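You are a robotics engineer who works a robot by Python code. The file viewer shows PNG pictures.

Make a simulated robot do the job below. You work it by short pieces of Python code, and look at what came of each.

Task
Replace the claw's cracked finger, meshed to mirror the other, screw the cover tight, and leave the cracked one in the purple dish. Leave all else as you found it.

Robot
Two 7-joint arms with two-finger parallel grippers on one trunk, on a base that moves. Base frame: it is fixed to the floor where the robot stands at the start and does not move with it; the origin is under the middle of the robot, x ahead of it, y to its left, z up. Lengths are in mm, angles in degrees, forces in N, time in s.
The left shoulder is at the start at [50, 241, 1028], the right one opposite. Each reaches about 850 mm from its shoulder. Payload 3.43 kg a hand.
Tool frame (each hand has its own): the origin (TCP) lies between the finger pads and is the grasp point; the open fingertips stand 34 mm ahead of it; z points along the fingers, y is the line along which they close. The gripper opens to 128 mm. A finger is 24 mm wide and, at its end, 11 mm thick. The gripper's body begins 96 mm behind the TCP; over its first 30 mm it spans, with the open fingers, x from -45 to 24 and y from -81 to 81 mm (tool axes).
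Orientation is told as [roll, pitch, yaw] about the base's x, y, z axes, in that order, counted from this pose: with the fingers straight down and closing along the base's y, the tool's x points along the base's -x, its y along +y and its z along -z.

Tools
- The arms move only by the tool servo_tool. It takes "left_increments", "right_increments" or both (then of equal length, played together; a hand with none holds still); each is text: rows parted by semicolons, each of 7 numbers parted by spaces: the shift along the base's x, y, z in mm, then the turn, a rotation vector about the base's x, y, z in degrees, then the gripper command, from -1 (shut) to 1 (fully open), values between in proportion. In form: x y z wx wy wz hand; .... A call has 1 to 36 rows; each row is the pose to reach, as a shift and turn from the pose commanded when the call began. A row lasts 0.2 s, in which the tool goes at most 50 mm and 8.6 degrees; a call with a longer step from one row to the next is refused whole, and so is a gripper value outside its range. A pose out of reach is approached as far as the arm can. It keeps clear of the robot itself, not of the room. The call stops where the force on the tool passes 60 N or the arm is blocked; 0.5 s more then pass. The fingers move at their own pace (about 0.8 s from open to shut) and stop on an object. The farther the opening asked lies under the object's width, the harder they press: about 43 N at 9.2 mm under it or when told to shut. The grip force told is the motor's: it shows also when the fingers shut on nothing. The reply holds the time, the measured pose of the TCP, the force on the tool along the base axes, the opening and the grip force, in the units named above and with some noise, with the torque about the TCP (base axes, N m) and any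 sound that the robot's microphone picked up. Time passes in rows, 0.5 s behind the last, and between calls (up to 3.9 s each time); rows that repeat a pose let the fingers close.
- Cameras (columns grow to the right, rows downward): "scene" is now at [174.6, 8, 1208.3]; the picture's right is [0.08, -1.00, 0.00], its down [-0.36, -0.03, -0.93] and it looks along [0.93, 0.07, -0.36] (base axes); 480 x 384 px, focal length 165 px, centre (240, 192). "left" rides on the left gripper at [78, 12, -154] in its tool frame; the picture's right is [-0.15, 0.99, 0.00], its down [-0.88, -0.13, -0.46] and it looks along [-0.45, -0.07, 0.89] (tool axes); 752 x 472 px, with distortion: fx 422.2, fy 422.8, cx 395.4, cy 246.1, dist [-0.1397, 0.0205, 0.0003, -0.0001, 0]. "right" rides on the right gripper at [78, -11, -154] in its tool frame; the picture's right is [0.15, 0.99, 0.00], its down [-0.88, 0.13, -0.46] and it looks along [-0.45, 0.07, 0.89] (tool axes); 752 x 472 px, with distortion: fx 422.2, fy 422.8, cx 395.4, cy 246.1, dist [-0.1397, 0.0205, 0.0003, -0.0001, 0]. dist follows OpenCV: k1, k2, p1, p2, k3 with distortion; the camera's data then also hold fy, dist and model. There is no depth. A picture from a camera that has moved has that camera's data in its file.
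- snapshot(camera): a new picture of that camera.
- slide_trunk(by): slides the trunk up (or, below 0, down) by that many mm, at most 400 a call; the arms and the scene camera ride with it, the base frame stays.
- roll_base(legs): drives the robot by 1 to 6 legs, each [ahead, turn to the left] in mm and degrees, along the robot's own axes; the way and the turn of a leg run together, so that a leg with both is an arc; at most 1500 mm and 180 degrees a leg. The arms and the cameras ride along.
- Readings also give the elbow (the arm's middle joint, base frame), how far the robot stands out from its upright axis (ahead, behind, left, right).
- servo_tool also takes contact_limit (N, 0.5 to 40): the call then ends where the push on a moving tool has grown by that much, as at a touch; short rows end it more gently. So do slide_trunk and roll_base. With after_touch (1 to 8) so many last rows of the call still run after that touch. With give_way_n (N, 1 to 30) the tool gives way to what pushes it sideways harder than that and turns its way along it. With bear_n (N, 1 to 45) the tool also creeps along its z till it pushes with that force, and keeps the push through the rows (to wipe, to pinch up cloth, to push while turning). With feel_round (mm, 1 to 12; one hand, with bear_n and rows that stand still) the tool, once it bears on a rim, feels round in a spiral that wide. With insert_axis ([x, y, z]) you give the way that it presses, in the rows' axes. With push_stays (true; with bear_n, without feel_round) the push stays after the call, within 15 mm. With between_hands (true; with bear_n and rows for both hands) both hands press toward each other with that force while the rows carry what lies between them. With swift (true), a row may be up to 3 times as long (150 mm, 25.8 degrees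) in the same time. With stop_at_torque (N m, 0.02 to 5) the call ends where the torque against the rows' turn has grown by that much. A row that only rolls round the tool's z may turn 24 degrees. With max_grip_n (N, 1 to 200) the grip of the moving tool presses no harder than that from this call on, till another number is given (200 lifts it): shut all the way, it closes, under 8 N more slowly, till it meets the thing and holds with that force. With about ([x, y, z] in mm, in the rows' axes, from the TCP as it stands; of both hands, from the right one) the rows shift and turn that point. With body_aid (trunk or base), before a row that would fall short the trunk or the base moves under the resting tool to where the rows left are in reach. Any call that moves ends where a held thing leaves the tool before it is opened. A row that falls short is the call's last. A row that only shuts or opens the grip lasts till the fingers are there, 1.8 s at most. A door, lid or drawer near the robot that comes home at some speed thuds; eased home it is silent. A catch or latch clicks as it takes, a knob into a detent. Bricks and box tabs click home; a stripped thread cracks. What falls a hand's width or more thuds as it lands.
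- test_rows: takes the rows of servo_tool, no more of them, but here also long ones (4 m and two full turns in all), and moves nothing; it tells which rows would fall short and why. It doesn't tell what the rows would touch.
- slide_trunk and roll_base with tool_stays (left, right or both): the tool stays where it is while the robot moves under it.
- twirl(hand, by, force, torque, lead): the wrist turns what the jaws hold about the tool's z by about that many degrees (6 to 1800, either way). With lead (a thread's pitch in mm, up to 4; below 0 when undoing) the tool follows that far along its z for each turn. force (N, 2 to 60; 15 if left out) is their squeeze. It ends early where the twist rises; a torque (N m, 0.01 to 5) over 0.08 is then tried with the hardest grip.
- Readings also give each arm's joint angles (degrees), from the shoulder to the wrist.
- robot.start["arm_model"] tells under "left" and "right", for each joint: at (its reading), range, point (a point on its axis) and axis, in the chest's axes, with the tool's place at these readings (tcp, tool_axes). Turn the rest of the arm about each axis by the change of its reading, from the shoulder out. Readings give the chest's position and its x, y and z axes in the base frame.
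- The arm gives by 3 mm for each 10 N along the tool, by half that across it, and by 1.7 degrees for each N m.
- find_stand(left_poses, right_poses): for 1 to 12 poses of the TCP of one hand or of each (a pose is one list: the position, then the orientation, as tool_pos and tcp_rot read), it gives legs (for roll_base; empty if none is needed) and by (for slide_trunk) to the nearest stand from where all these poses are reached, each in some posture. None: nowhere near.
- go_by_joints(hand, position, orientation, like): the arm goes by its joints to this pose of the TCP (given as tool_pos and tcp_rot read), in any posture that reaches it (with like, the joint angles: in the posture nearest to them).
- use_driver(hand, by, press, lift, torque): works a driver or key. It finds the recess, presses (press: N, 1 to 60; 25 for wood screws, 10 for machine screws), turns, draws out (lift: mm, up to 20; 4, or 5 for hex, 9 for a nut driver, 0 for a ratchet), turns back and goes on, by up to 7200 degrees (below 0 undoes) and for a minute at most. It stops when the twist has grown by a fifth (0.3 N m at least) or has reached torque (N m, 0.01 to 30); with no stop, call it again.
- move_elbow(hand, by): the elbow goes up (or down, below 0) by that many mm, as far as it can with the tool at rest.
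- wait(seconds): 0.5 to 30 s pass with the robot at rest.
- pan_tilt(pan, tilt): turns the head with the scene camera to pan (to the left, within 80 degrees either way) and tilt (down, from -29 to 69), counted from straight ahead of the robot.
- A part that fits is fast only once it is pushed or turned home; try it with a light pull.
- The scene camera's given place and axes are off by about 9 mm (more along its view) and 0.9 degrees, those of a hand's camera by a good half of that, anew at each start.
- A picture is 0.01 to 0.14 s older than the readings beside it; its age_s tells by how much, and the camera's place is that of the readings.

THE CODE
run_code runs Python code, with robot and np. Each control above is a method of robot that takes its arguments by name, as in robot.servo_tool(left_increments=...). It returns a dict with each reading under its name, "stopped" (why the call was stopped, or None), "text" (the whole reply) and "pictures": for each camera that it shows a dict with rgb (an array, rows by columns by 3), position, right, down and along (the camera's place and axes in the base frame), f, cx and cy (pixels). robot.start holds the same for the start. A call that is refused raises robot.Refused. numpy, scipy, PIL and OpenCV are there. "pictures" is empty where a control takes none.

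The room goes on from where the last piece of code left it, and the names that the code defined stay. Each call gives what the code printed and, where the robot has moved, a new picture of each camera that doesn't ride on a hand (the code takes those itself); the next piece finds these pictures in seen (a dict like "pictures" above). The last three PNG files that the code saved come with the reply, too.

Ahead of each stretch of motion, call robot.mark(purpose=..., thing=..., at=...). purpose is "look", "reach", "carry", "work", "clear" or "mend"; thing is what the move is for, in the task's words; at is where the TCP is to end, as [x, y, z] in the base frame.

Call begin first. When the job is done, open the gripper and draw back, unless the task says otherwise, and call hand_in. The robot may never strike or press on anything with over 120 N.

Request:
begin()

```text
The code runs in /workdir/runs/start0.
clock: 0.0
left_tool_pos: [406.6, 167.9, 968.8]
left_tcp_rot: [-0.1, -0.1, 0.0]
left_ft_force: [0.6, -0.3, 0.0]
left_wrist_torque: [-0.01, -0.01, 0.01]
left_grip_width: 127.8
left_grasp_force: 0.2
left_joint angles: [103.8, 39.3, -74.2, 104.5, -72.6, 110.5, -110.1]
left_elbow: [292.8, 423.5, 1094.7]
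right_tool_pos: [354.3, -114.7, 994.2]
right_tcp_rot: [0.1, 0.0, -0.1]
right_ft_force: [-0.5, -0.5, -0.2]
right_wrist_torque: [0.06, -0.03, 0.01]
right_grip_width: 128.2
right_grasp_force: 0.1
right_joint angles: [110.2, 33.0, -74.2, 109.3, -64.0, 108.3, -96.9]
right_elbow: [301.3, -397.0, 1130.8]
trunk travel left (down, up): [-200.0, 201.0]
robot x, y, heading: [-0.1, 1.3, 0.1]
stands out: [453.0, 280.0, 489.0, 458.0]
chest position: [0.6, -0.2, 1028.6]
chest axes: [[1.0, 0.0, 0.0], [0.0, 1.0, 0.0], [0.0, 0.0, 1.0]]
head pan, tilt: [4.4, 21.2]
at 0 s; pictures: scene
```

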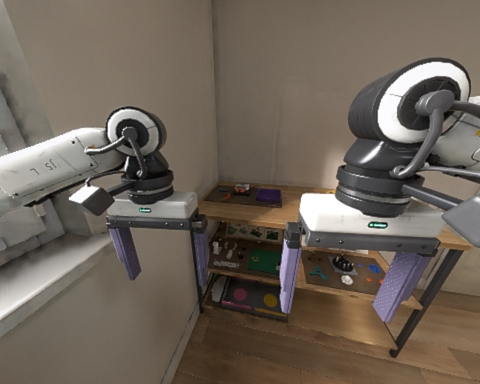

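```python
from PIL import Image
import cv2, json
print(robot.start.keys())
print(robot.start['text'])
print(json.dumps(robot.start['arm_model'],default=str))
def save(p,name,scale=1,crop=None):
    a=p['rgb'] if isinstance(p,dict) else p
    im=Image.fromarray(np.asarray(a).astype(np.uint8))
    if crop: im=im.crop(crop)
    if scale!=1: im=im.resize((int(im.width*scale),int(im.height*scale)),Image.LANCZOS)
    im.save(name)
r=robot.snapshot(camera='scene'); S0=r['pictures']['scene']; save(S0,'s.png',3)
print({k:v for k,v in S0.items() if k!='rgb'})
r=robot.snapshot(camera='left'); L0=r['pictures']['left']; save(L0,'l.png')
r=robot.snapshot(camera='right'); R0=r['pictures']['right']; save(R0,'r.png')
print({k:v for k,v in R0.items() if k!='rgb'})
print(r['text'])
```

```text
dict_keys(['stopped', 'text', 'clock', 'left_tool_pos', 'left_tcp_rot', 'left_ft_force', 'left_wrist_torque', 'left_grip_width', 'left_grasp_force', 'left_joint angles', 'left_elbow', 'right_tool_pos', 'right_tcp_rot', 'right_ft_force', 'right_wrist_torque', 'right_grip_width', 'right_grasp_force', 'right_joint angles', 'right_elbow', 'trunk travel left (down, up)', 'robot x, y, heading', 'stands out', 'chest position', 'chest axes', 'head pan, tilt', 'pictures', 'arm_model'])
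clock: 0.0
left_tool_pos: [406.6, 167.9, 968.8]
left_tcp_rot: [-0.1, -0.1, 0.0]
left_ft_force: [0.6, -0.3, 0.0]
left_wrist_torque: [-0.01, -0.01, 0.01]
left_grip_width: 127.8
left_grasp_force: 0.2
left_joint angles: [103.8, 39.3, -74.2, 104.5, -72.6, 110.5, -110.1]
left_elbow: [292.8, 423.5, 1094.7]
right_tool_pos: [354.3, -114.7, 994.2]
right_tcp_rot: [0.1, 0.0, -0.1]
right_ft_force: [-0.5, -0.5, -0.2]
right_wrist_torque: [0.06, -0.03, 0.01]
right_grip_width: 128.2
right_grasp_force: 0.1
right_joint angles: [110.2, 33.0, -74.2, 109.3, -64.0, 108.3, -96.9]
right_elbow: [301.3, -397.0, 1130.8]
trunk travel left (down, up): [-200.0, 201.0]
robot x, y, heading: [-0.1, 1.3, 0.1]
stands out: [453.0, 280.0, 489.0, 458.0]
chest position: [0.6, -0.2, 1028.6]
chest axes: [[1.0, 0.0, 0.0], [0.0, 1.0, 0.0], [0.0, 0.0, 1.0]]
head pan, tilt: [4.4, 21.2]
{"left": {"at": [103.76, 39.3, -74.23, 104.47, -72.56, 110.46, -110.11], "range": [[-66.0, 170.0], [-23.0, 147.0], [-147.0, 147.0], [2.0, 144.0], [-164.0, 164.0], [-115.0, 115.0], [-172.0, 172.0]], "point": [[50.0, 176.8, 0.0], [50.0, 241.2, 0.0], [119.9, 300.1, 17.1], [293.6, 422.6, 65.2], [341.7, 346.7, 104.4], [407.6, 167.4, 175.8], [407.6, 167.3, 120.8]], "axis": [[0.0, -1.0, 0.0], [-0.2378, 0.0, 0.9713], [-0.7516, -0.6334, -0.184], [0.3961, -0.2103, -0.8938], [-0.3229, 0.8793, -0.35], [0.9388, 0.3446, -0.0004], [0.0002, 0.0006, 1.0]], "slides": [false, false, false, false, false, false, false], "tcp": [407.6, 167.2, -60.2], "tool_axes": [[-1.0, -0.0009, 0.0002], [-0.0009, 1.0, -0.0006], [-0.0002, -0.0006, -1.0]]}, "right": {"at": [110.16, 32.97, -74.23, 109.31, -63.97, 108.3, -96.89], "range": [[-66.0, 170.0], [-23.0, 147.0], [-147.0, 147.0], [2.0, 144.0], [-164.0, 164.0], [-115.0, 115.0], [-172.0, 172.0]], "point": [[50.0, -176.7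, 0.0], [50.0, -241.1, 0.0], [123.2, -291.8, 26.9], [302.1, -393.7, 98.3], [330.7, -308.2, 137.0], [354.2, -116.1, 201.3], [354.2, -116.0, 146.3]], "axis": [[0.0, -1.0, 0.0], [0.3446, 0.0, -0.9387], [0.7875, -0.5443, 0.2891], [-0.4705, -0.228, 0.8524], [0.1153, 0.9419, 0.3156], [-0.9926, 0.1216, -0.0005], [0.0007, 0.0016, -1.0]], "slides": [false, false, false, false, false, false, false], "tcp": [354.3, -115.7, -34.7], "tool_axes": [[-1.0, 0.0016, -0.0007], [0.0016, 1.0, 0.0016], [0.0007, 0.0016, -1.0]]}}
{'position': array([ 174.6,    8. , 1208.3]), 'right': array([ 0.0761, -0.9971,  0.    ]), 'down': array([-0.3607, -0.0275, -0.9323]), 'along': array([ 0.9296,  0.0709, -0.3618]), 'f': 165.1, 'cx': 240.0, 'cy': 192.0, 'age_s': 0.042}
{'position': array([ 277.3, -126.7, 1148.2]), 'right': array([-1.434e-01,  9.897e-01,  6.000e-04]), 'down': array([0.8798, 0.1272, 0.4579]), 'along': array([ 0.4531,  0.0662, -0.889 ]), 'f': 422.2, 'cx': 395.4, 'cy': 246.1, 'fy': 422.8, 'dist': array([-1.397e-01,  2.050e-02,  3.000e-04, -1.000e-04,  0.000e+00]), 'model': 'radial', 'age_s': 0.022}
taken
at 0 s; pictures: s.png, l.png, r.png
```

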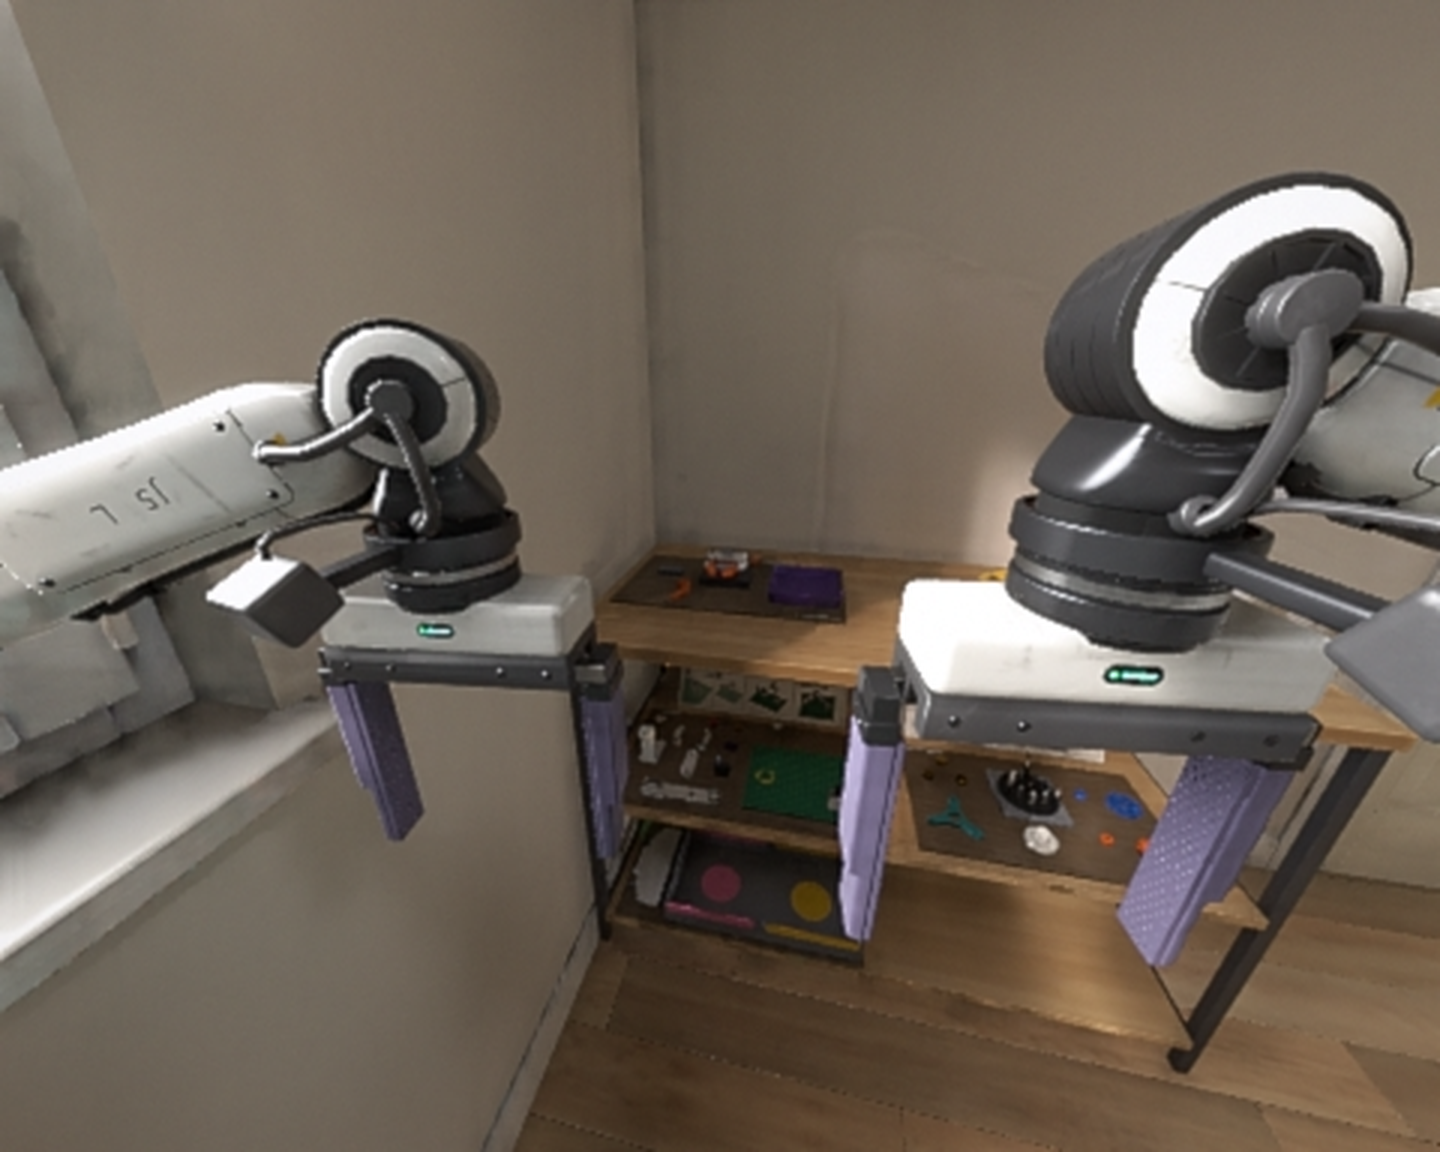

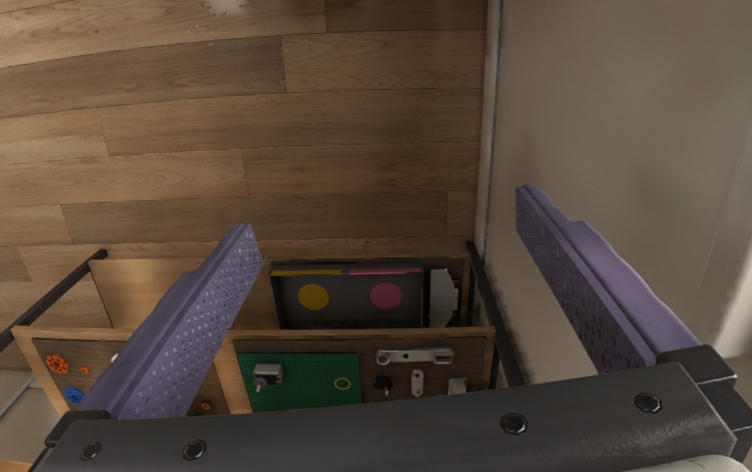

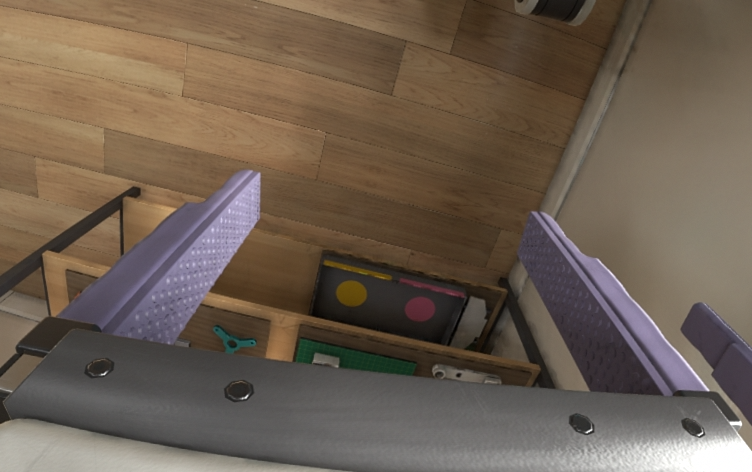

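```python
save(S0,'s.png',10,crop=(190,170,310,230))
save(S0,'s2.png',6,crop=(280,160,480,280))
def ray(p,u,v):
    fx=p['f']; fy=p.get('fy',fx)
    if 'dist' in p:
        K=np.array([[fx,0,p['cx']],[0,fy,p['cy']],[0,0,1.]])
        x,y=cv2.undistortPointsIter(np.array([[[u,v]]],float),K,np.array(p['dist']),None,None,(3,100,1e-9))[0,0]
    else: x,y=(u-p['cx'])/fx,(v-p['cy'])/fy
    d=np.array(p['along'])+x*np.array(p['right'])+y*np.array(p['down'])
    return np.array(p['position'],float),d/np.linalg.norm(d)
def onz(p,u,v,z):
    o,d=ray(p,u,v); return o+d*(z-o[2])/d[2]
def tri(obs):
    A=np.zeros((3,3));b=np.zeros(3);rs=[ray(*o) for o in obs]
    for o,d in rs:
        M=np.eye(3)-np.outer(d,d);A+=M;b+=M@o
    X=np.linalg.solve(A,b)
    return X,[float(np.linalg.norm(np.cross(X-o,d))) for o,d in rs]
def proj(p,X):
    X=np.atleast_2d(np.array(X,float))-np.array(p['position'])
    z=X@np.array(p['along']);x=X@np.array(p['right'])/z;y=X@np.array(p['down'])/z
    if 'dist' in p:
        k1,k2,p1,p2,k3=p['dist'];r2=x*x+y*y;s=1+k1*r2+k2*r2**2+k3*r2**3
        x,y=x*s+2*p1*x*y+p2*(r2+2*x*x),y*s+p1*(r2+2*y*y)+2*p2*x*y
    return np.stack([p['cx']+p['f']*x,p['cy']+p.get('fy',p['f'])*y],1)
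np.set_printoptions(precision=1,suppress=True)
print('left foot',onz(S0,605/3,938/3,0),onz(L0,470,245,0),onz(R0,503,282,0))
print('right foot',onz(S0,1180/3,1068/3,0),onz(L0,104,253,0),onz(R0,136,191,0))
print('wall',onz(S0,520/3,1150/3,0),onz(L0,488,5,0),onz(L0,478,200,0),onz(R0,630,5,0))
print('mid shelf right corner',tri([(S0,1265/3,920/3),(L0,14,328),(R0,44,252)]))
print('pink',tri([(S0,720/3,883/3),(L0,386,296),(R0,419,309)]))
for z in (700,750,800,850,900):
    print(z,onz(S0,1412/3,738/3,z),onz(S0,620/3,645/3,z),onz(S0,657/3,546/3,z),onz(S0,725/3,580/3,z))
```

```text
left foot [925.5 335.    0. ] [926.7 314.6   0. ] [941.7 321.9   0. ]
right foot [ 776.9 -819.9    0. ] [ 787.  -845.3    0. ] [ 789.2 -846.     0. ]
wall [577.5 378.    0. ] [285.  408.6   0. ] [786.5 346.9   0. ] [ 91.3 453.1   0. ]
mid shelf right corner (array([ 770.2, -817.7,  422.6]), [8.661857452377944, 1.306535939264252, 7.590226639289439])
pink (array([994.8,  57.5, 119.2]), [13.02061568023732, 5.620149479885658, 9.20145852619823])
700 [  874.4 -1006.9   700. ] [1067.8  285.5  700. ] [1742.4  339.9  700. ] [1451.    91.4  700. ]
750 [ 805.6 -907.   750. ] [979.9 258.2 750. ] [1588.2  307.3  750. ] [1325.5   83.2  750. ]
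800 [ 736.7 -807.2  800. ] [892.1 230.9 800. ] [1434.   274.6  800. ] [1199.9   75.   800. ]
850 [ 667.9 -707.4  850. ] [804.2 203.6 850. ] [1279.7  242.   850. ] [1074.4   66.8  850. ]
900 [ 599.1 -607.5  900. ] [716.4 176.3 900. ] [1125.5  209.3  900. ] [948.8  58.6 900. ]
at 0 s; pictures: s.png, s2.png
```

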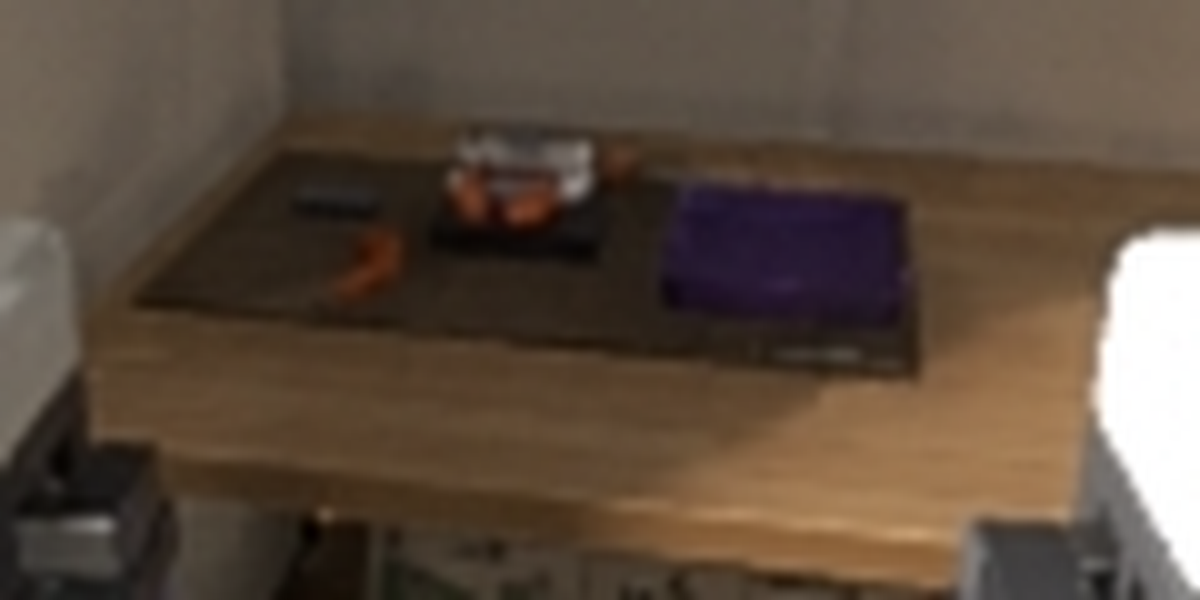

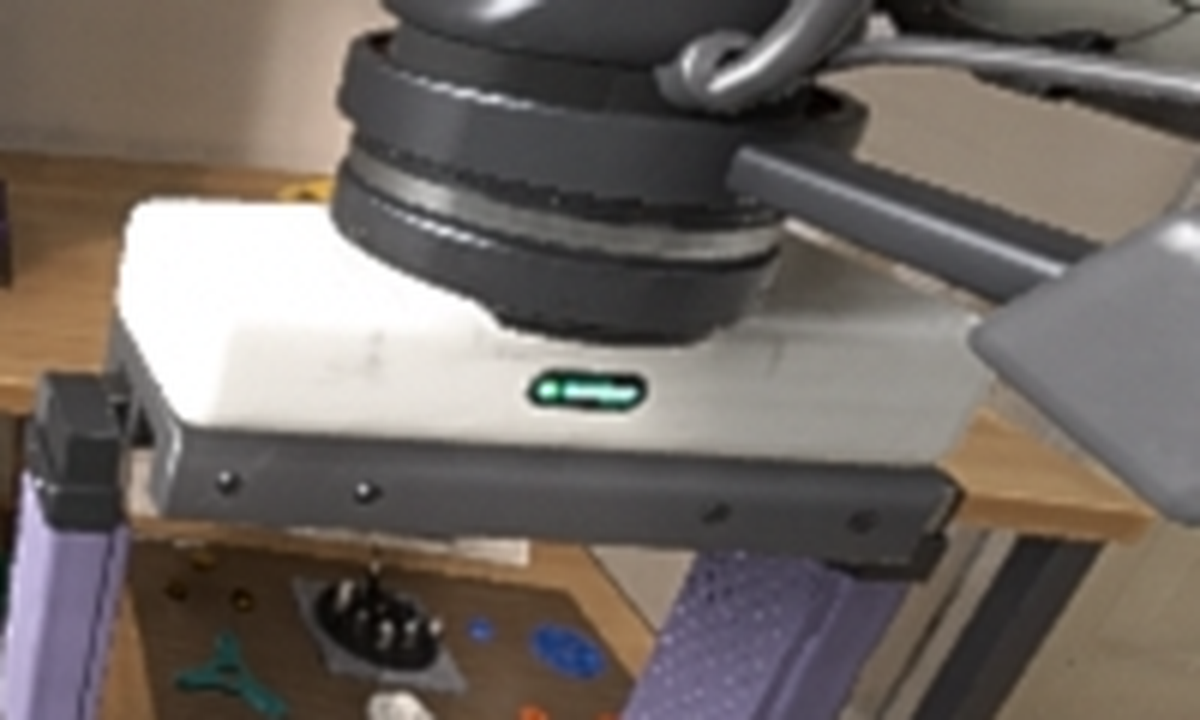

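```python
th=np.radians(-6.8);U=np.array([np.cos(th),np.sin(th),0]);V=np.array([-np.sin(th),np.cos(th),0])
def onplane(p,u,v,n,c):
    o,d=ray(p,u,v); return o+d*(c-o@n)/(d@n)
for px in [(30,0),(160,400),(275,708),(345,700),(0,1000),(200,700)]:
    print(px,onplane(S0,px[0]/3,px[1]/3,V,455))
print('wheel',onz(R0,550,20,40),onz(R0,520,10,40),onz(R0,590,22,40))
for z in (740,760,780): print('legtop',onz(S0,1368/3,752/3,z-30), onz(S0,1412/3,738/3,z))
for z in (760,780):
  for nm,px in dict(claw=(725,580),dish=(806,595),newf=(680,590),block=(671,572),drv=(756,561),backl=(657,546),edge=(700,655)).items():
    X=onz(S0,px[0]/3,px[1]/3,z);print(z,nm,X,round(X@U),round(X@V))
save(S0,'s.png',5,crop=(0,100,220,384))
print(robot.find_stand(left_poses=[[1262,79,800,0,0,-7],[1262,79,950,0,0,-7]])['text'])
print(robot.find_stand(right_poses=[[1262,79,800,0,0,-7],[1262,79,950,0,0,-7]])['text'])
print(robot.find_stand(left_poses=[[1262,79,800,0,0,-7],[1262,79,950,0,0,-7]],right_poses=[[1262,79,800,0,0,-7],[1262,79,950,0,0,-7]])['text'])
```

```text
(30, 0) [ 500.   398.6 1397.4]
(160, 400) [ 489.8  399.8 1198.4]
(275, 708) [487.3 400.1 958.9]
(345, 700) [542.6 393.5 928.1]
(0, 1000) [315.2 420.6 888.5]
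(200, 700) [446.  405.  995.6]
wheel [176.2 239.7  40. ] [168.2 160.9  40. ] [159.7 341.4  40. ]
legtop [ 822.4 -885.9  710. ] [ 819.3 -927.   740. ]
legtop [ 796.4 -850.1  730. ] [ 791.8 -887.1  760. ]
legtop [ 770.4 -814.2  750. ] [ 764.3 -847.1  780. ]
760 claw [1300.4   81.6  760. ] 1282 235
760 dish [1222.1 -108.5  760. ] 1226 37
760 newf [1229.4  182.   760. ] 1199 326
760 block [1345.1  222.8  760. ] 1309 381
760 drv [1446.1    7.   760. ] 1435 178
760 backl [1557.3  300.8  760. ] 1511 483
760 edge [937.7 101.8 760. ] 919 212
780 claw [1250.1   78.3  780. ] 1232 226
780 dish [1175.4 -103.3  780. ] 1179 37
780 newf [1182.3  174.2  780. ] 1153 313
780 block [1292.9  213.2  780. ] 1259 365
780 drv [1389.3    7.1  780. ] 1379 172
780 backl [1495.7  287.7  780. ] 1451 463
780 edge [903.7  97.6 780. ] 886 204
legs: [[525.0, 0.0], [0.0, -60.0]]
by: 100.0
legs: [[0.0, 8.1], [530.3, 0.0], [0.0, 51.9]]
by: 100.0
legs: None
by: None
at 0 s; pictures: scene, s.png
```

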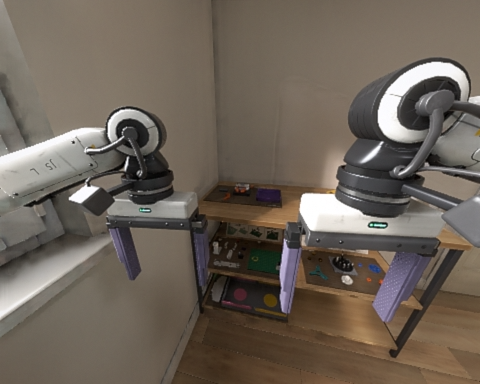

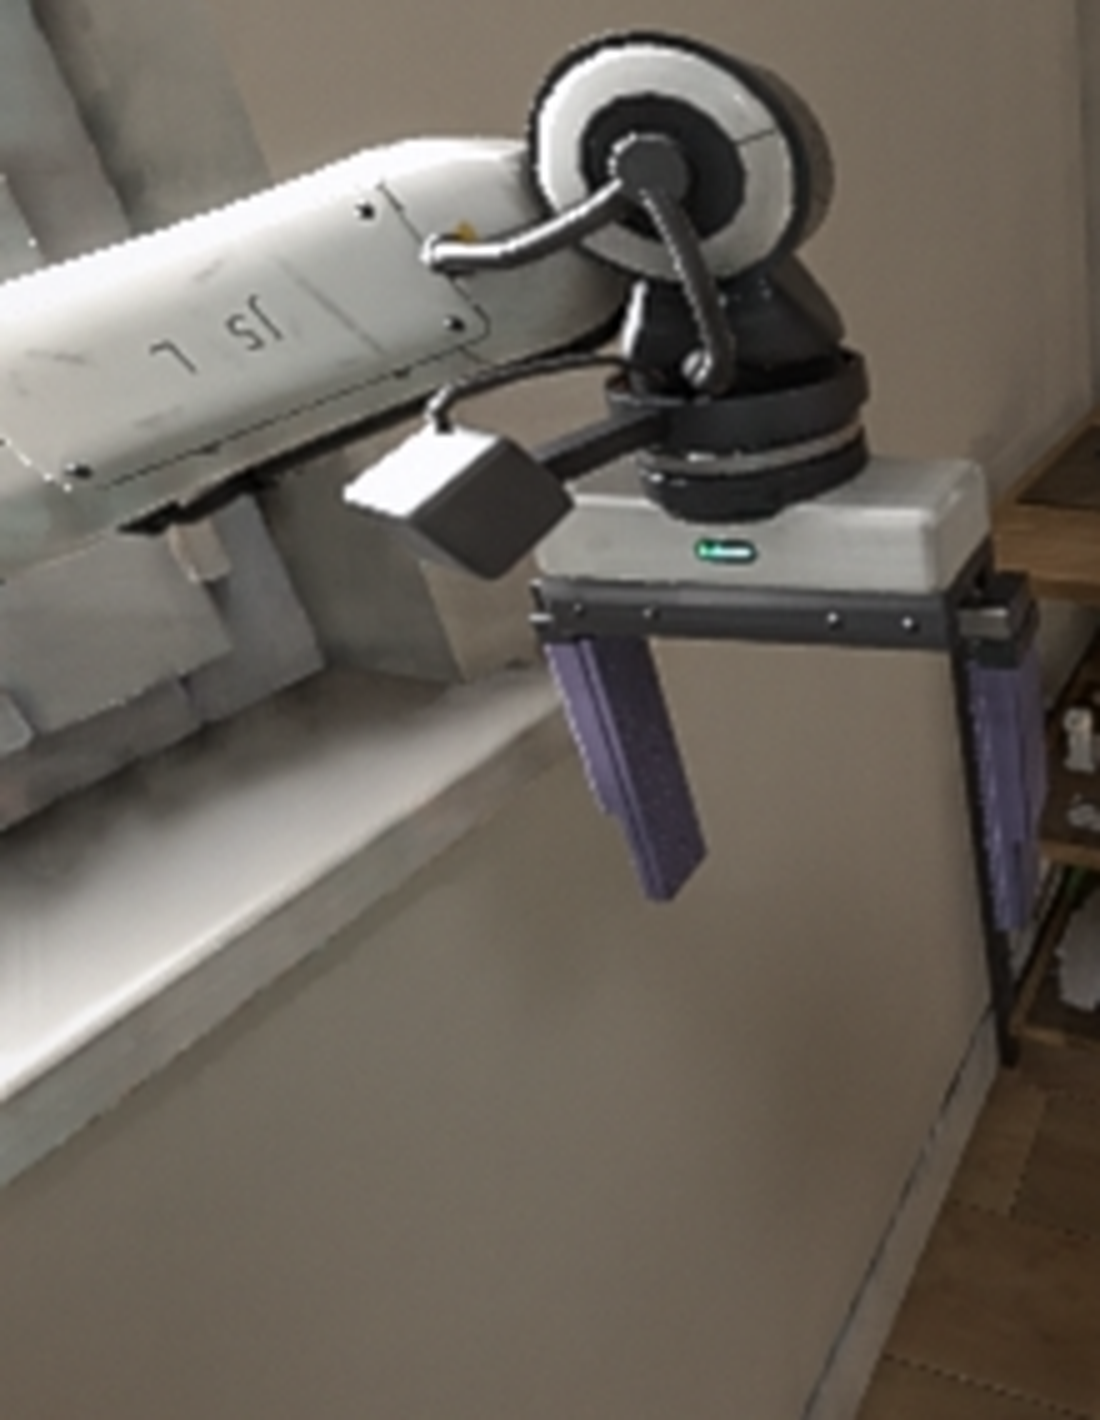

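```python
robot.mark(purpose='look',thing='claw on the bench',at=[406.6,167.9,968.8])
r=robot.pan_tilt(pan=30,tilt=47)
print(r['text']); S1=r['pictures']['scene'] if r['pictures'] else robot.snapshot(camera='scene')['pictures']['scene']
save(S1,'s.png',3); save(R0,'r.png',5,crop=(470,0,670,80))
```

```text
clock: 1.3
left_tool_pos: [406.6, 167.9, 968.8]
left_tcp_rot: [-0.1, -0.1, 0.0]
left_ft_force: [0.1, -0.1, -0.4]
left_wrist_torque: [-0.01, 0.0, -0.01]
left_grip_width: 127.8
left_grasp_force: 0.1
left_joint angles: [103.8, 39.3, -74.2, 104.5, -72.6, 110.5, -110.1]
left_elbow: [292.8, 423.5, 1094.7]
right_tool_pos: [354.3, -114.7, 994.2]
right_tcp_rot: [0.1, 0.0, -0.1]
right_ft_force: [0.5, 0.1, -0.4]
right_wrist_torque: [0.01, 0.0, 0.01]
right_grip_width: 128.2
right_grasp_force: 0.1
right_joint angles: [110.2, 33.0, -74.2, 109.3, -64.0, 108.3, -96.9]
right_elbow: [301.3, -397.0, 1130.8]
trunk travel left (down, up): [-200.0, 201.0]
robot x, y, heading: [-0.1, 1.3, 0.1]
stands out: [453.0, 280.0, 489.0, 458.0]
chest position: [0.6, -0.2, 1028.6]
chest axes: [[1.0, 0.0, 0.0], [0.0, 1.0, 0.0], [0.0, 0.0, 1.0]]
head pan, tilt: [29.9, 47.0]
at 1 s; pictures: scene, s.png, r.png
```

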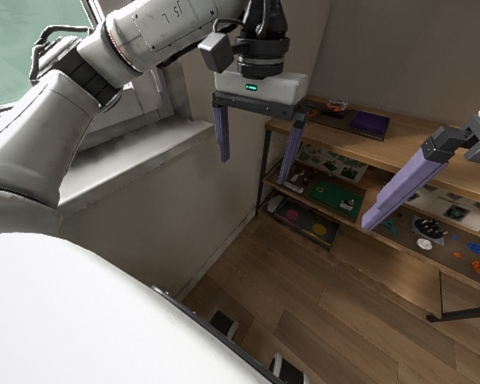

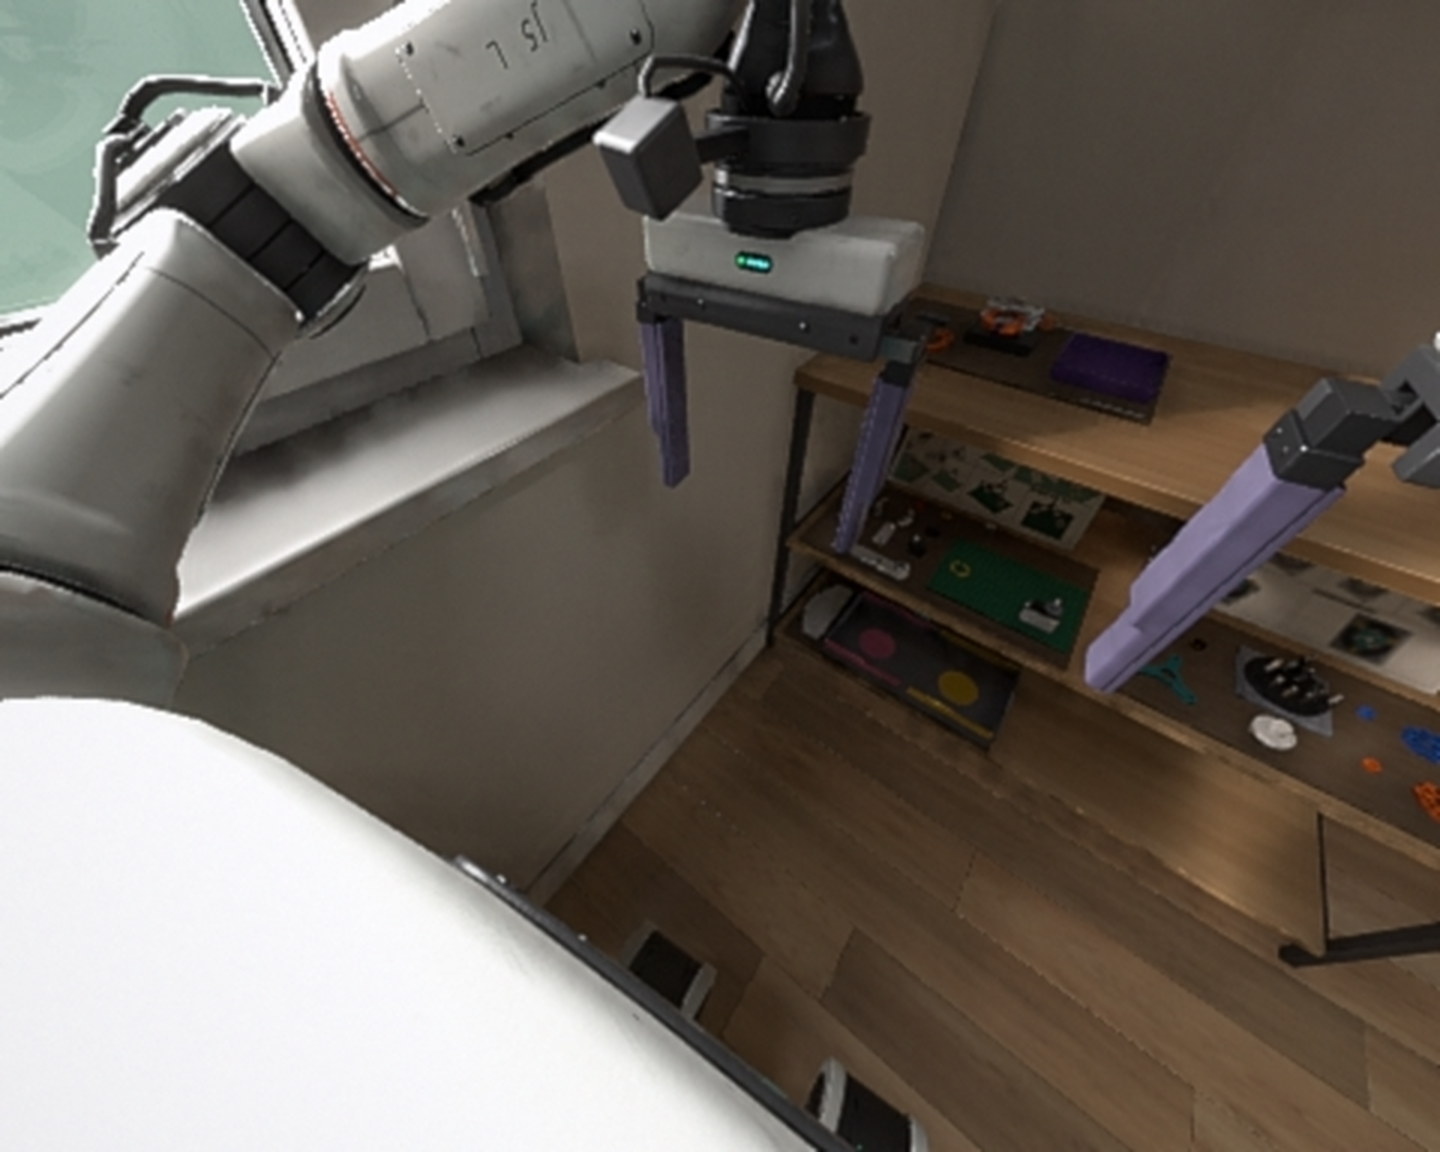

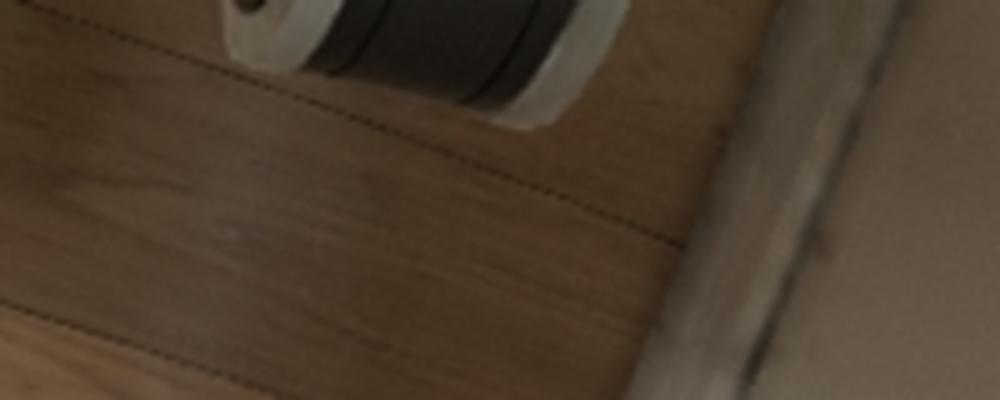

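```python
print({k:v for k,v in S1.items() if k!='rgb'})
def uv(X): return np.array([X@U,X@V,X[2]])
f=onz(S1,770/3,646/3,0);print('foot',f,uv(f))
for c in (860,870,880):
    print(c,'legtop',uv(onplane(S1,806/3,392/3,U,c+10)),'corner',uv(onplane(S1,795/3,371/3,U,c)), uv(onplane(S1,1150/3,487/3,U,c)), uv(onplane(S1,1440/3,578/3,U,c)))
f=onz(S1,1290/3,962/3,0);print('rfoot',f,uv(f))
print('part1',tri([(S1,712/3,972/3),(R0,518,12)]),tri([(S1,652/3,925/3),(R0,578,25)]))
for z in (50,150,300,500): print(z,onz(S1,712/3,972/3,z),onz(S1,652/3,925/3,z),onz(S1,832/3,1060/3,z),onz(S1,925/3,1130/3,z))
print('wall',uv(onz(S1,545/3,902/3,0)),uv(onz(S1,700/3,722/3,0)))
print('sill',uv(tri([(S1,640/3,373/3),(S0,347/3,688/3)])[0]))
for z in (770,790):
  for nm,px in dict(claw=(1003,340),dish=(1108,380),newf=(935,342),drv=(1047,325)).items():
    X=onz(S1,px[0]/3,px[1]/3,z);print(z,nm,X,uv(X))
save(S1,'s.png',10,crop=(290,85,410,150))
```

```text
{'position': array([ 146.7,   44.1, 1164.1]), 'right': array([ 0.5, -0.9,  0. ]), 'down': array([-0.6, -0.4, -0.7]), 'along': array([ 0.6,  0.3, -0.7]), 'f': 165.1, 'cx': 240.0, 'cy': 192.0, 'age_s': 0.046}
foot [923.7 327.3   0. ] [878.4 434.3   0. ]
860 legtop [870.  423.3 763. ] corner [860.  443.3 797.4] [860.  -67.6 790.3] [ 860.  -325.3  790.6]
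870 legtop [880.  428.2 757.5] corner [870.  448.6 792.3] [870.  -69.3 785.2] [ 870.  -330.7  785.4]
880 legtop [890.  433.2 752. ] corner [880.  453.9 787.2] [880.  -71.1 780. ] [ 880.  -336.   780.2]
rfoot [ 765.7 -823.6    0. ] [ 857.9 -727.2    0. ]
part1 (array([198.6,  86.5, 313.8]), [0.822403534498814, 0.8224035344988178]) (array([200.5, 179.4, 369.6]), [4.387761475193901, 4.38776147519388])
50 [213.8  99.   50. ] [217.1 230.2  50. ] [ 214.5 -124.8   50. ] [ 213.2 -273.6   50. ]
150 [207.8  94.  150. ] [210.8 213.5 150. ] [ 208.4 -109.6  150. ] [ 207.2 -245.1  150. ]
300 [198.7  86.7 300. ] [201.3 188.5 300. ] [199.3 -86.9 300. ] [ 198.3 -202.3  300. ]
500 [186.7  76.8 500. ] [188.7 155.1 500. ] [187.1 -56.6 500. ] [ 186.3 -145.3  500. ]
wall [ 91.3 459.3   0. ] [577.8 450.2   0. ]
sill [450.4 388.  969.4]
770 claw [1290.9   62.3  770. ] [1274.4  214.7  770. ]
770 dish [1200.7 -122.2  770. ] [1206.7   20.9  770. ]
770 newf [1214.7  175.5  770. ] [1185.3  318.1  770. ]
770 drv [1417.2   -4.2  770. ] [1407.7  163.6  770. ]
790 claw [1232.8   61.3  790. ] [1216.9  206.9  790. ]
790 dish [1147.2 -113.7  790. ] [1152.6   22.9  790. ]
790 newf [1160.5  168.8  790. ] [1132.3  305.1  790. ]
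790 drv [1352.7   -1.8  790. ] [1343.4  158.4  790. ]
at 1 s; pictures: s.png
```

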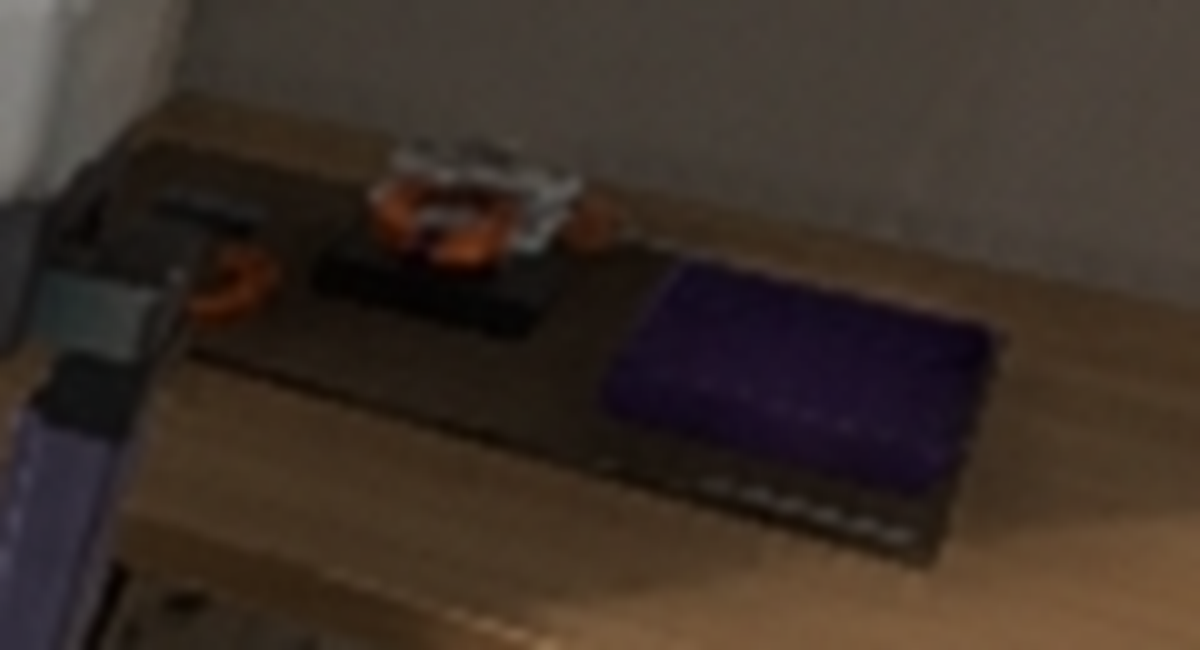

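```python
robot.mark(purpose='reach',thing='claw on the bench',at=[955,-250,969])
r=robot.roll_base(legs=[[0,-17],[400,0],[150,-12]])
print(r['text'])
def snap(c): return robot.snapshot(camera=c)['pictures'][c]
S2=snap('scene');L2=snap('left');R2=snap('right')
save(S2,'s.png',3);save(L2,'l.png',2);save(R2,'r.png')
```

```text
clock: 6.0
left_tool_pos: [957.0, -224.8, 967.9]
left_tcp_rot: [0.0, 0.1, -29.0]
left_ft_force: [-0.1, -0.4, -0.5]
left_wrist_torque: [0.01, 0.0, -0.03]
left_grip_width: 127.8
left_grasp_force: 0.0
left_joint angles: [103.7, 39.3, -74.2, 104.4, -72.6, 110.5, -110.1]
left_elbow: [980.3, 53.0, 1093.0]
right_tool_pos: [772.2, -448.5, 993.6]
right_tcp_rot: [0.1, 0.0, -29.1]
right_ft_force: [-0.4, 0.5, -0.1]
right_wrist_torque: [0.0, 0.01, -0.02]
right_grip_width: 128.2
right_grasp_force: 0.0
right_joint angles: [110.1, 33.0, -74.2, 109.4, -64.0, 108.3, -96.8]
right_elbow: [592.4, -665.2, 1125.3]
trunk travel left (down, up): [-200.0, 201.0]
robot x, y, heading: [521.0, -173.0, -29.2]
stands out: [453.0, 280.0, 489.0, 458.0]
chest position: [519.2, -174.1, 1029.0]
chest axes: [[0.8745, -0.485, -0.0002], [0.485, 0.8745, 0.0001], [0.0002, -0.0002, 1.0]]
head pan, tilt: [29.9, 47.0]
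at 6 s; pictures: scene, s.png, l.png, r.png
```

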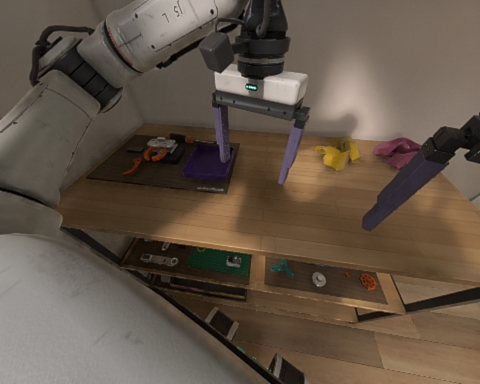

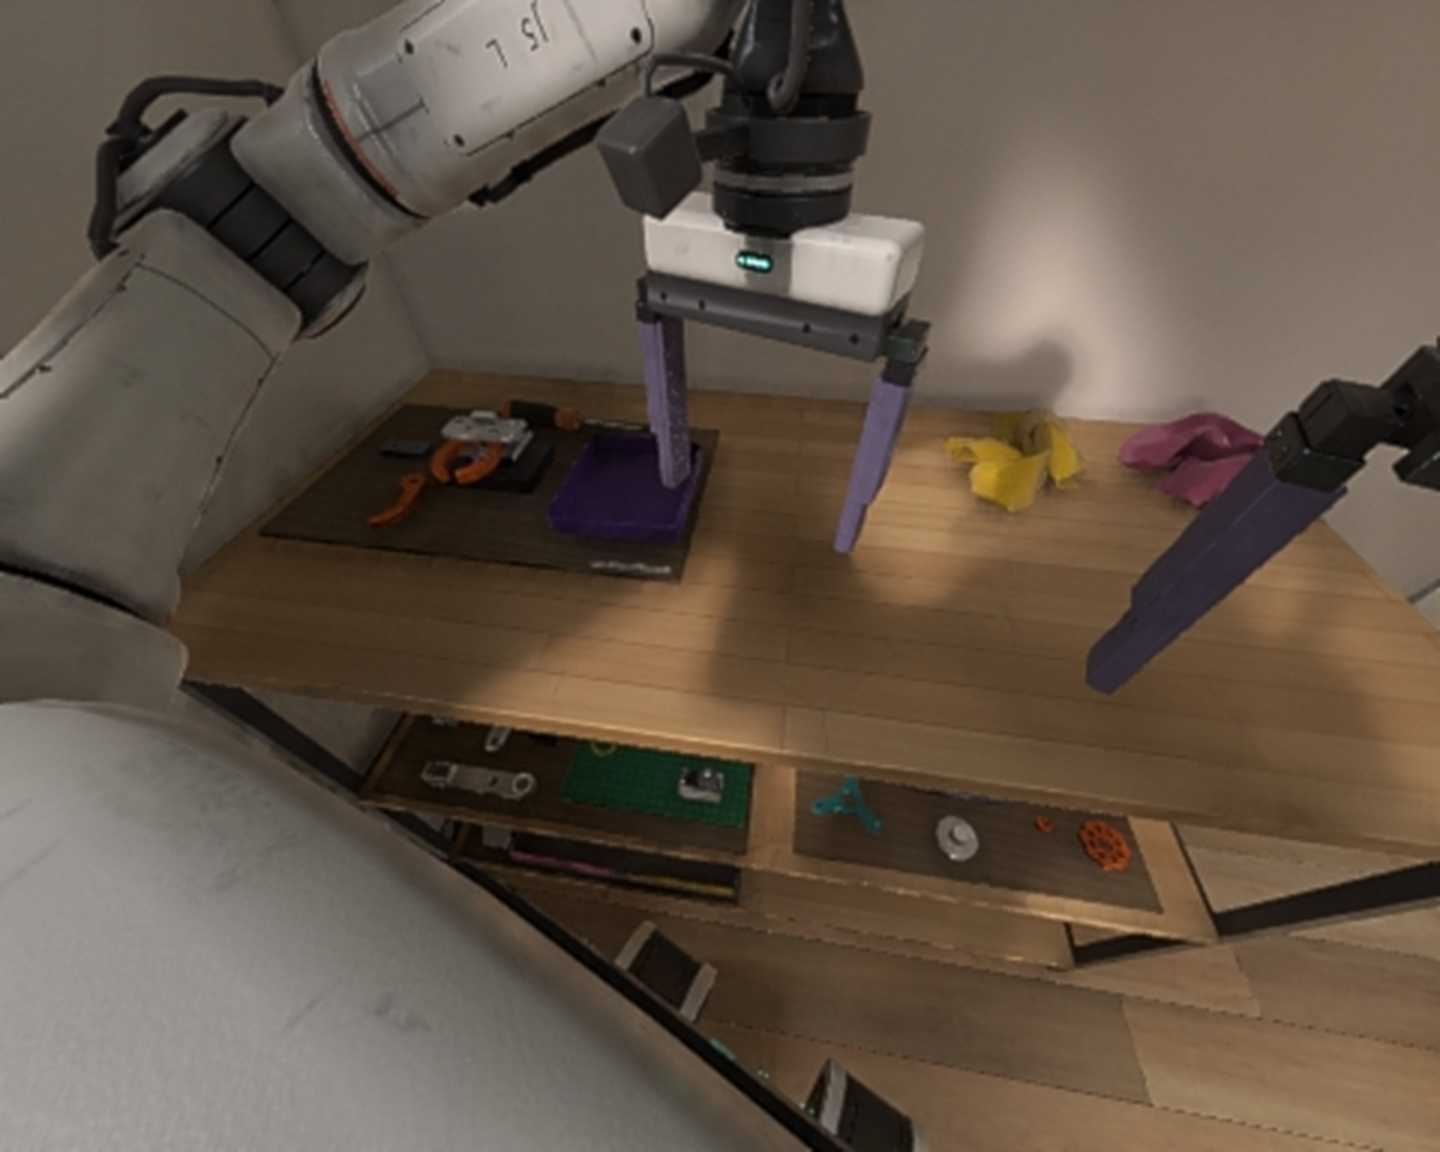

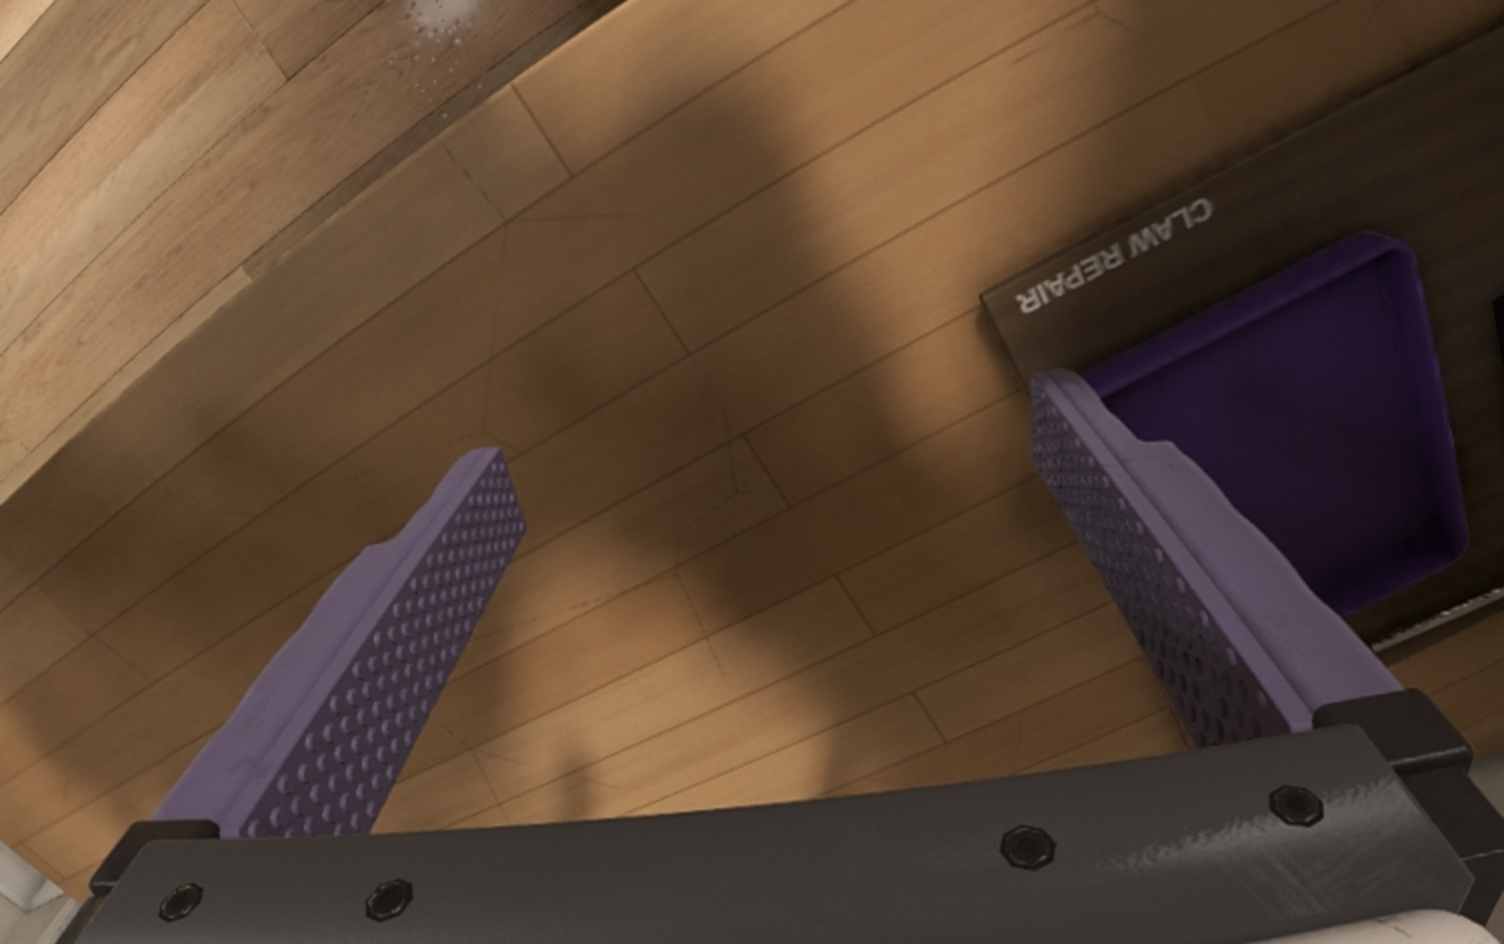

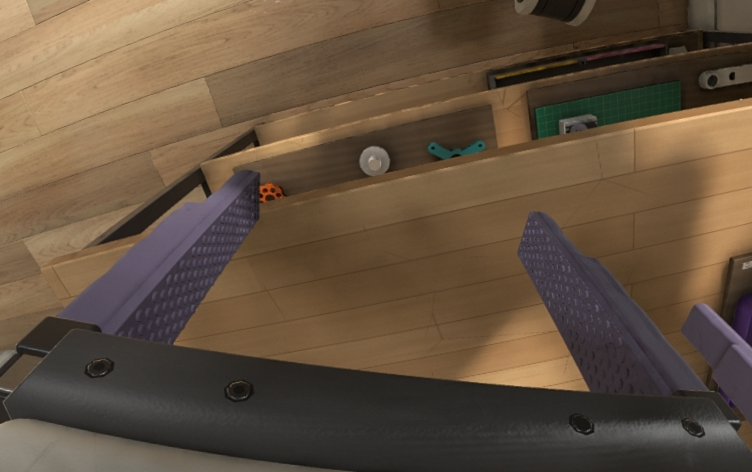

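```python
def snapn(c,n=6):
    ps=[snap(c) for i in range(n)]
    p=dict(ps[-1]);p['rgb']=np.mean([q['rgb'].astype(float) for q in ps],0);return p
S2=snapn('scene',8)
def gam(a,g=0.6): return 255*(np.asarray(a['rgb'] if isinstance(a,dict) else a,float)/255)**g
save(gam(S2),'s.png',9,crop=(80,120,250,200))
print('mat corner',tri([(S2,681/3,580/3),(L2,980/2,296/2),(R2,731,257)]),tri([(S2,681/3,580/3),(S1,1147/3,421/3)]))
print('plank',tri([(L2,512/2,83/2),(R2,635,129)]),tri([(L2,570/2,175/2),(R2,635,171)]),tri([(L2,635/2,269/2),(R2,635,212)]))
```

```text
mat corner (array([ 998.9, -165.7,  804.8]), [2.2837611276159997, 3.9267868300832043, 1.754519855995525]) (array([1002.6, -162.3,  800.4]), [0.8995965484700313, 0.8995965484700597])
plank (array([ 834.1, -255.5,  804.6]), [2.7227036838785574, 2.722703683878584]) (array([ 871. , -260.7,  805.6]), [2.550614072102756, 2.5506140721030204]) (array([ 911.6, -264.9,  804.8]), [2.68721625414776, 2.687216254147678])
at 6 s; pictures: s.png
```

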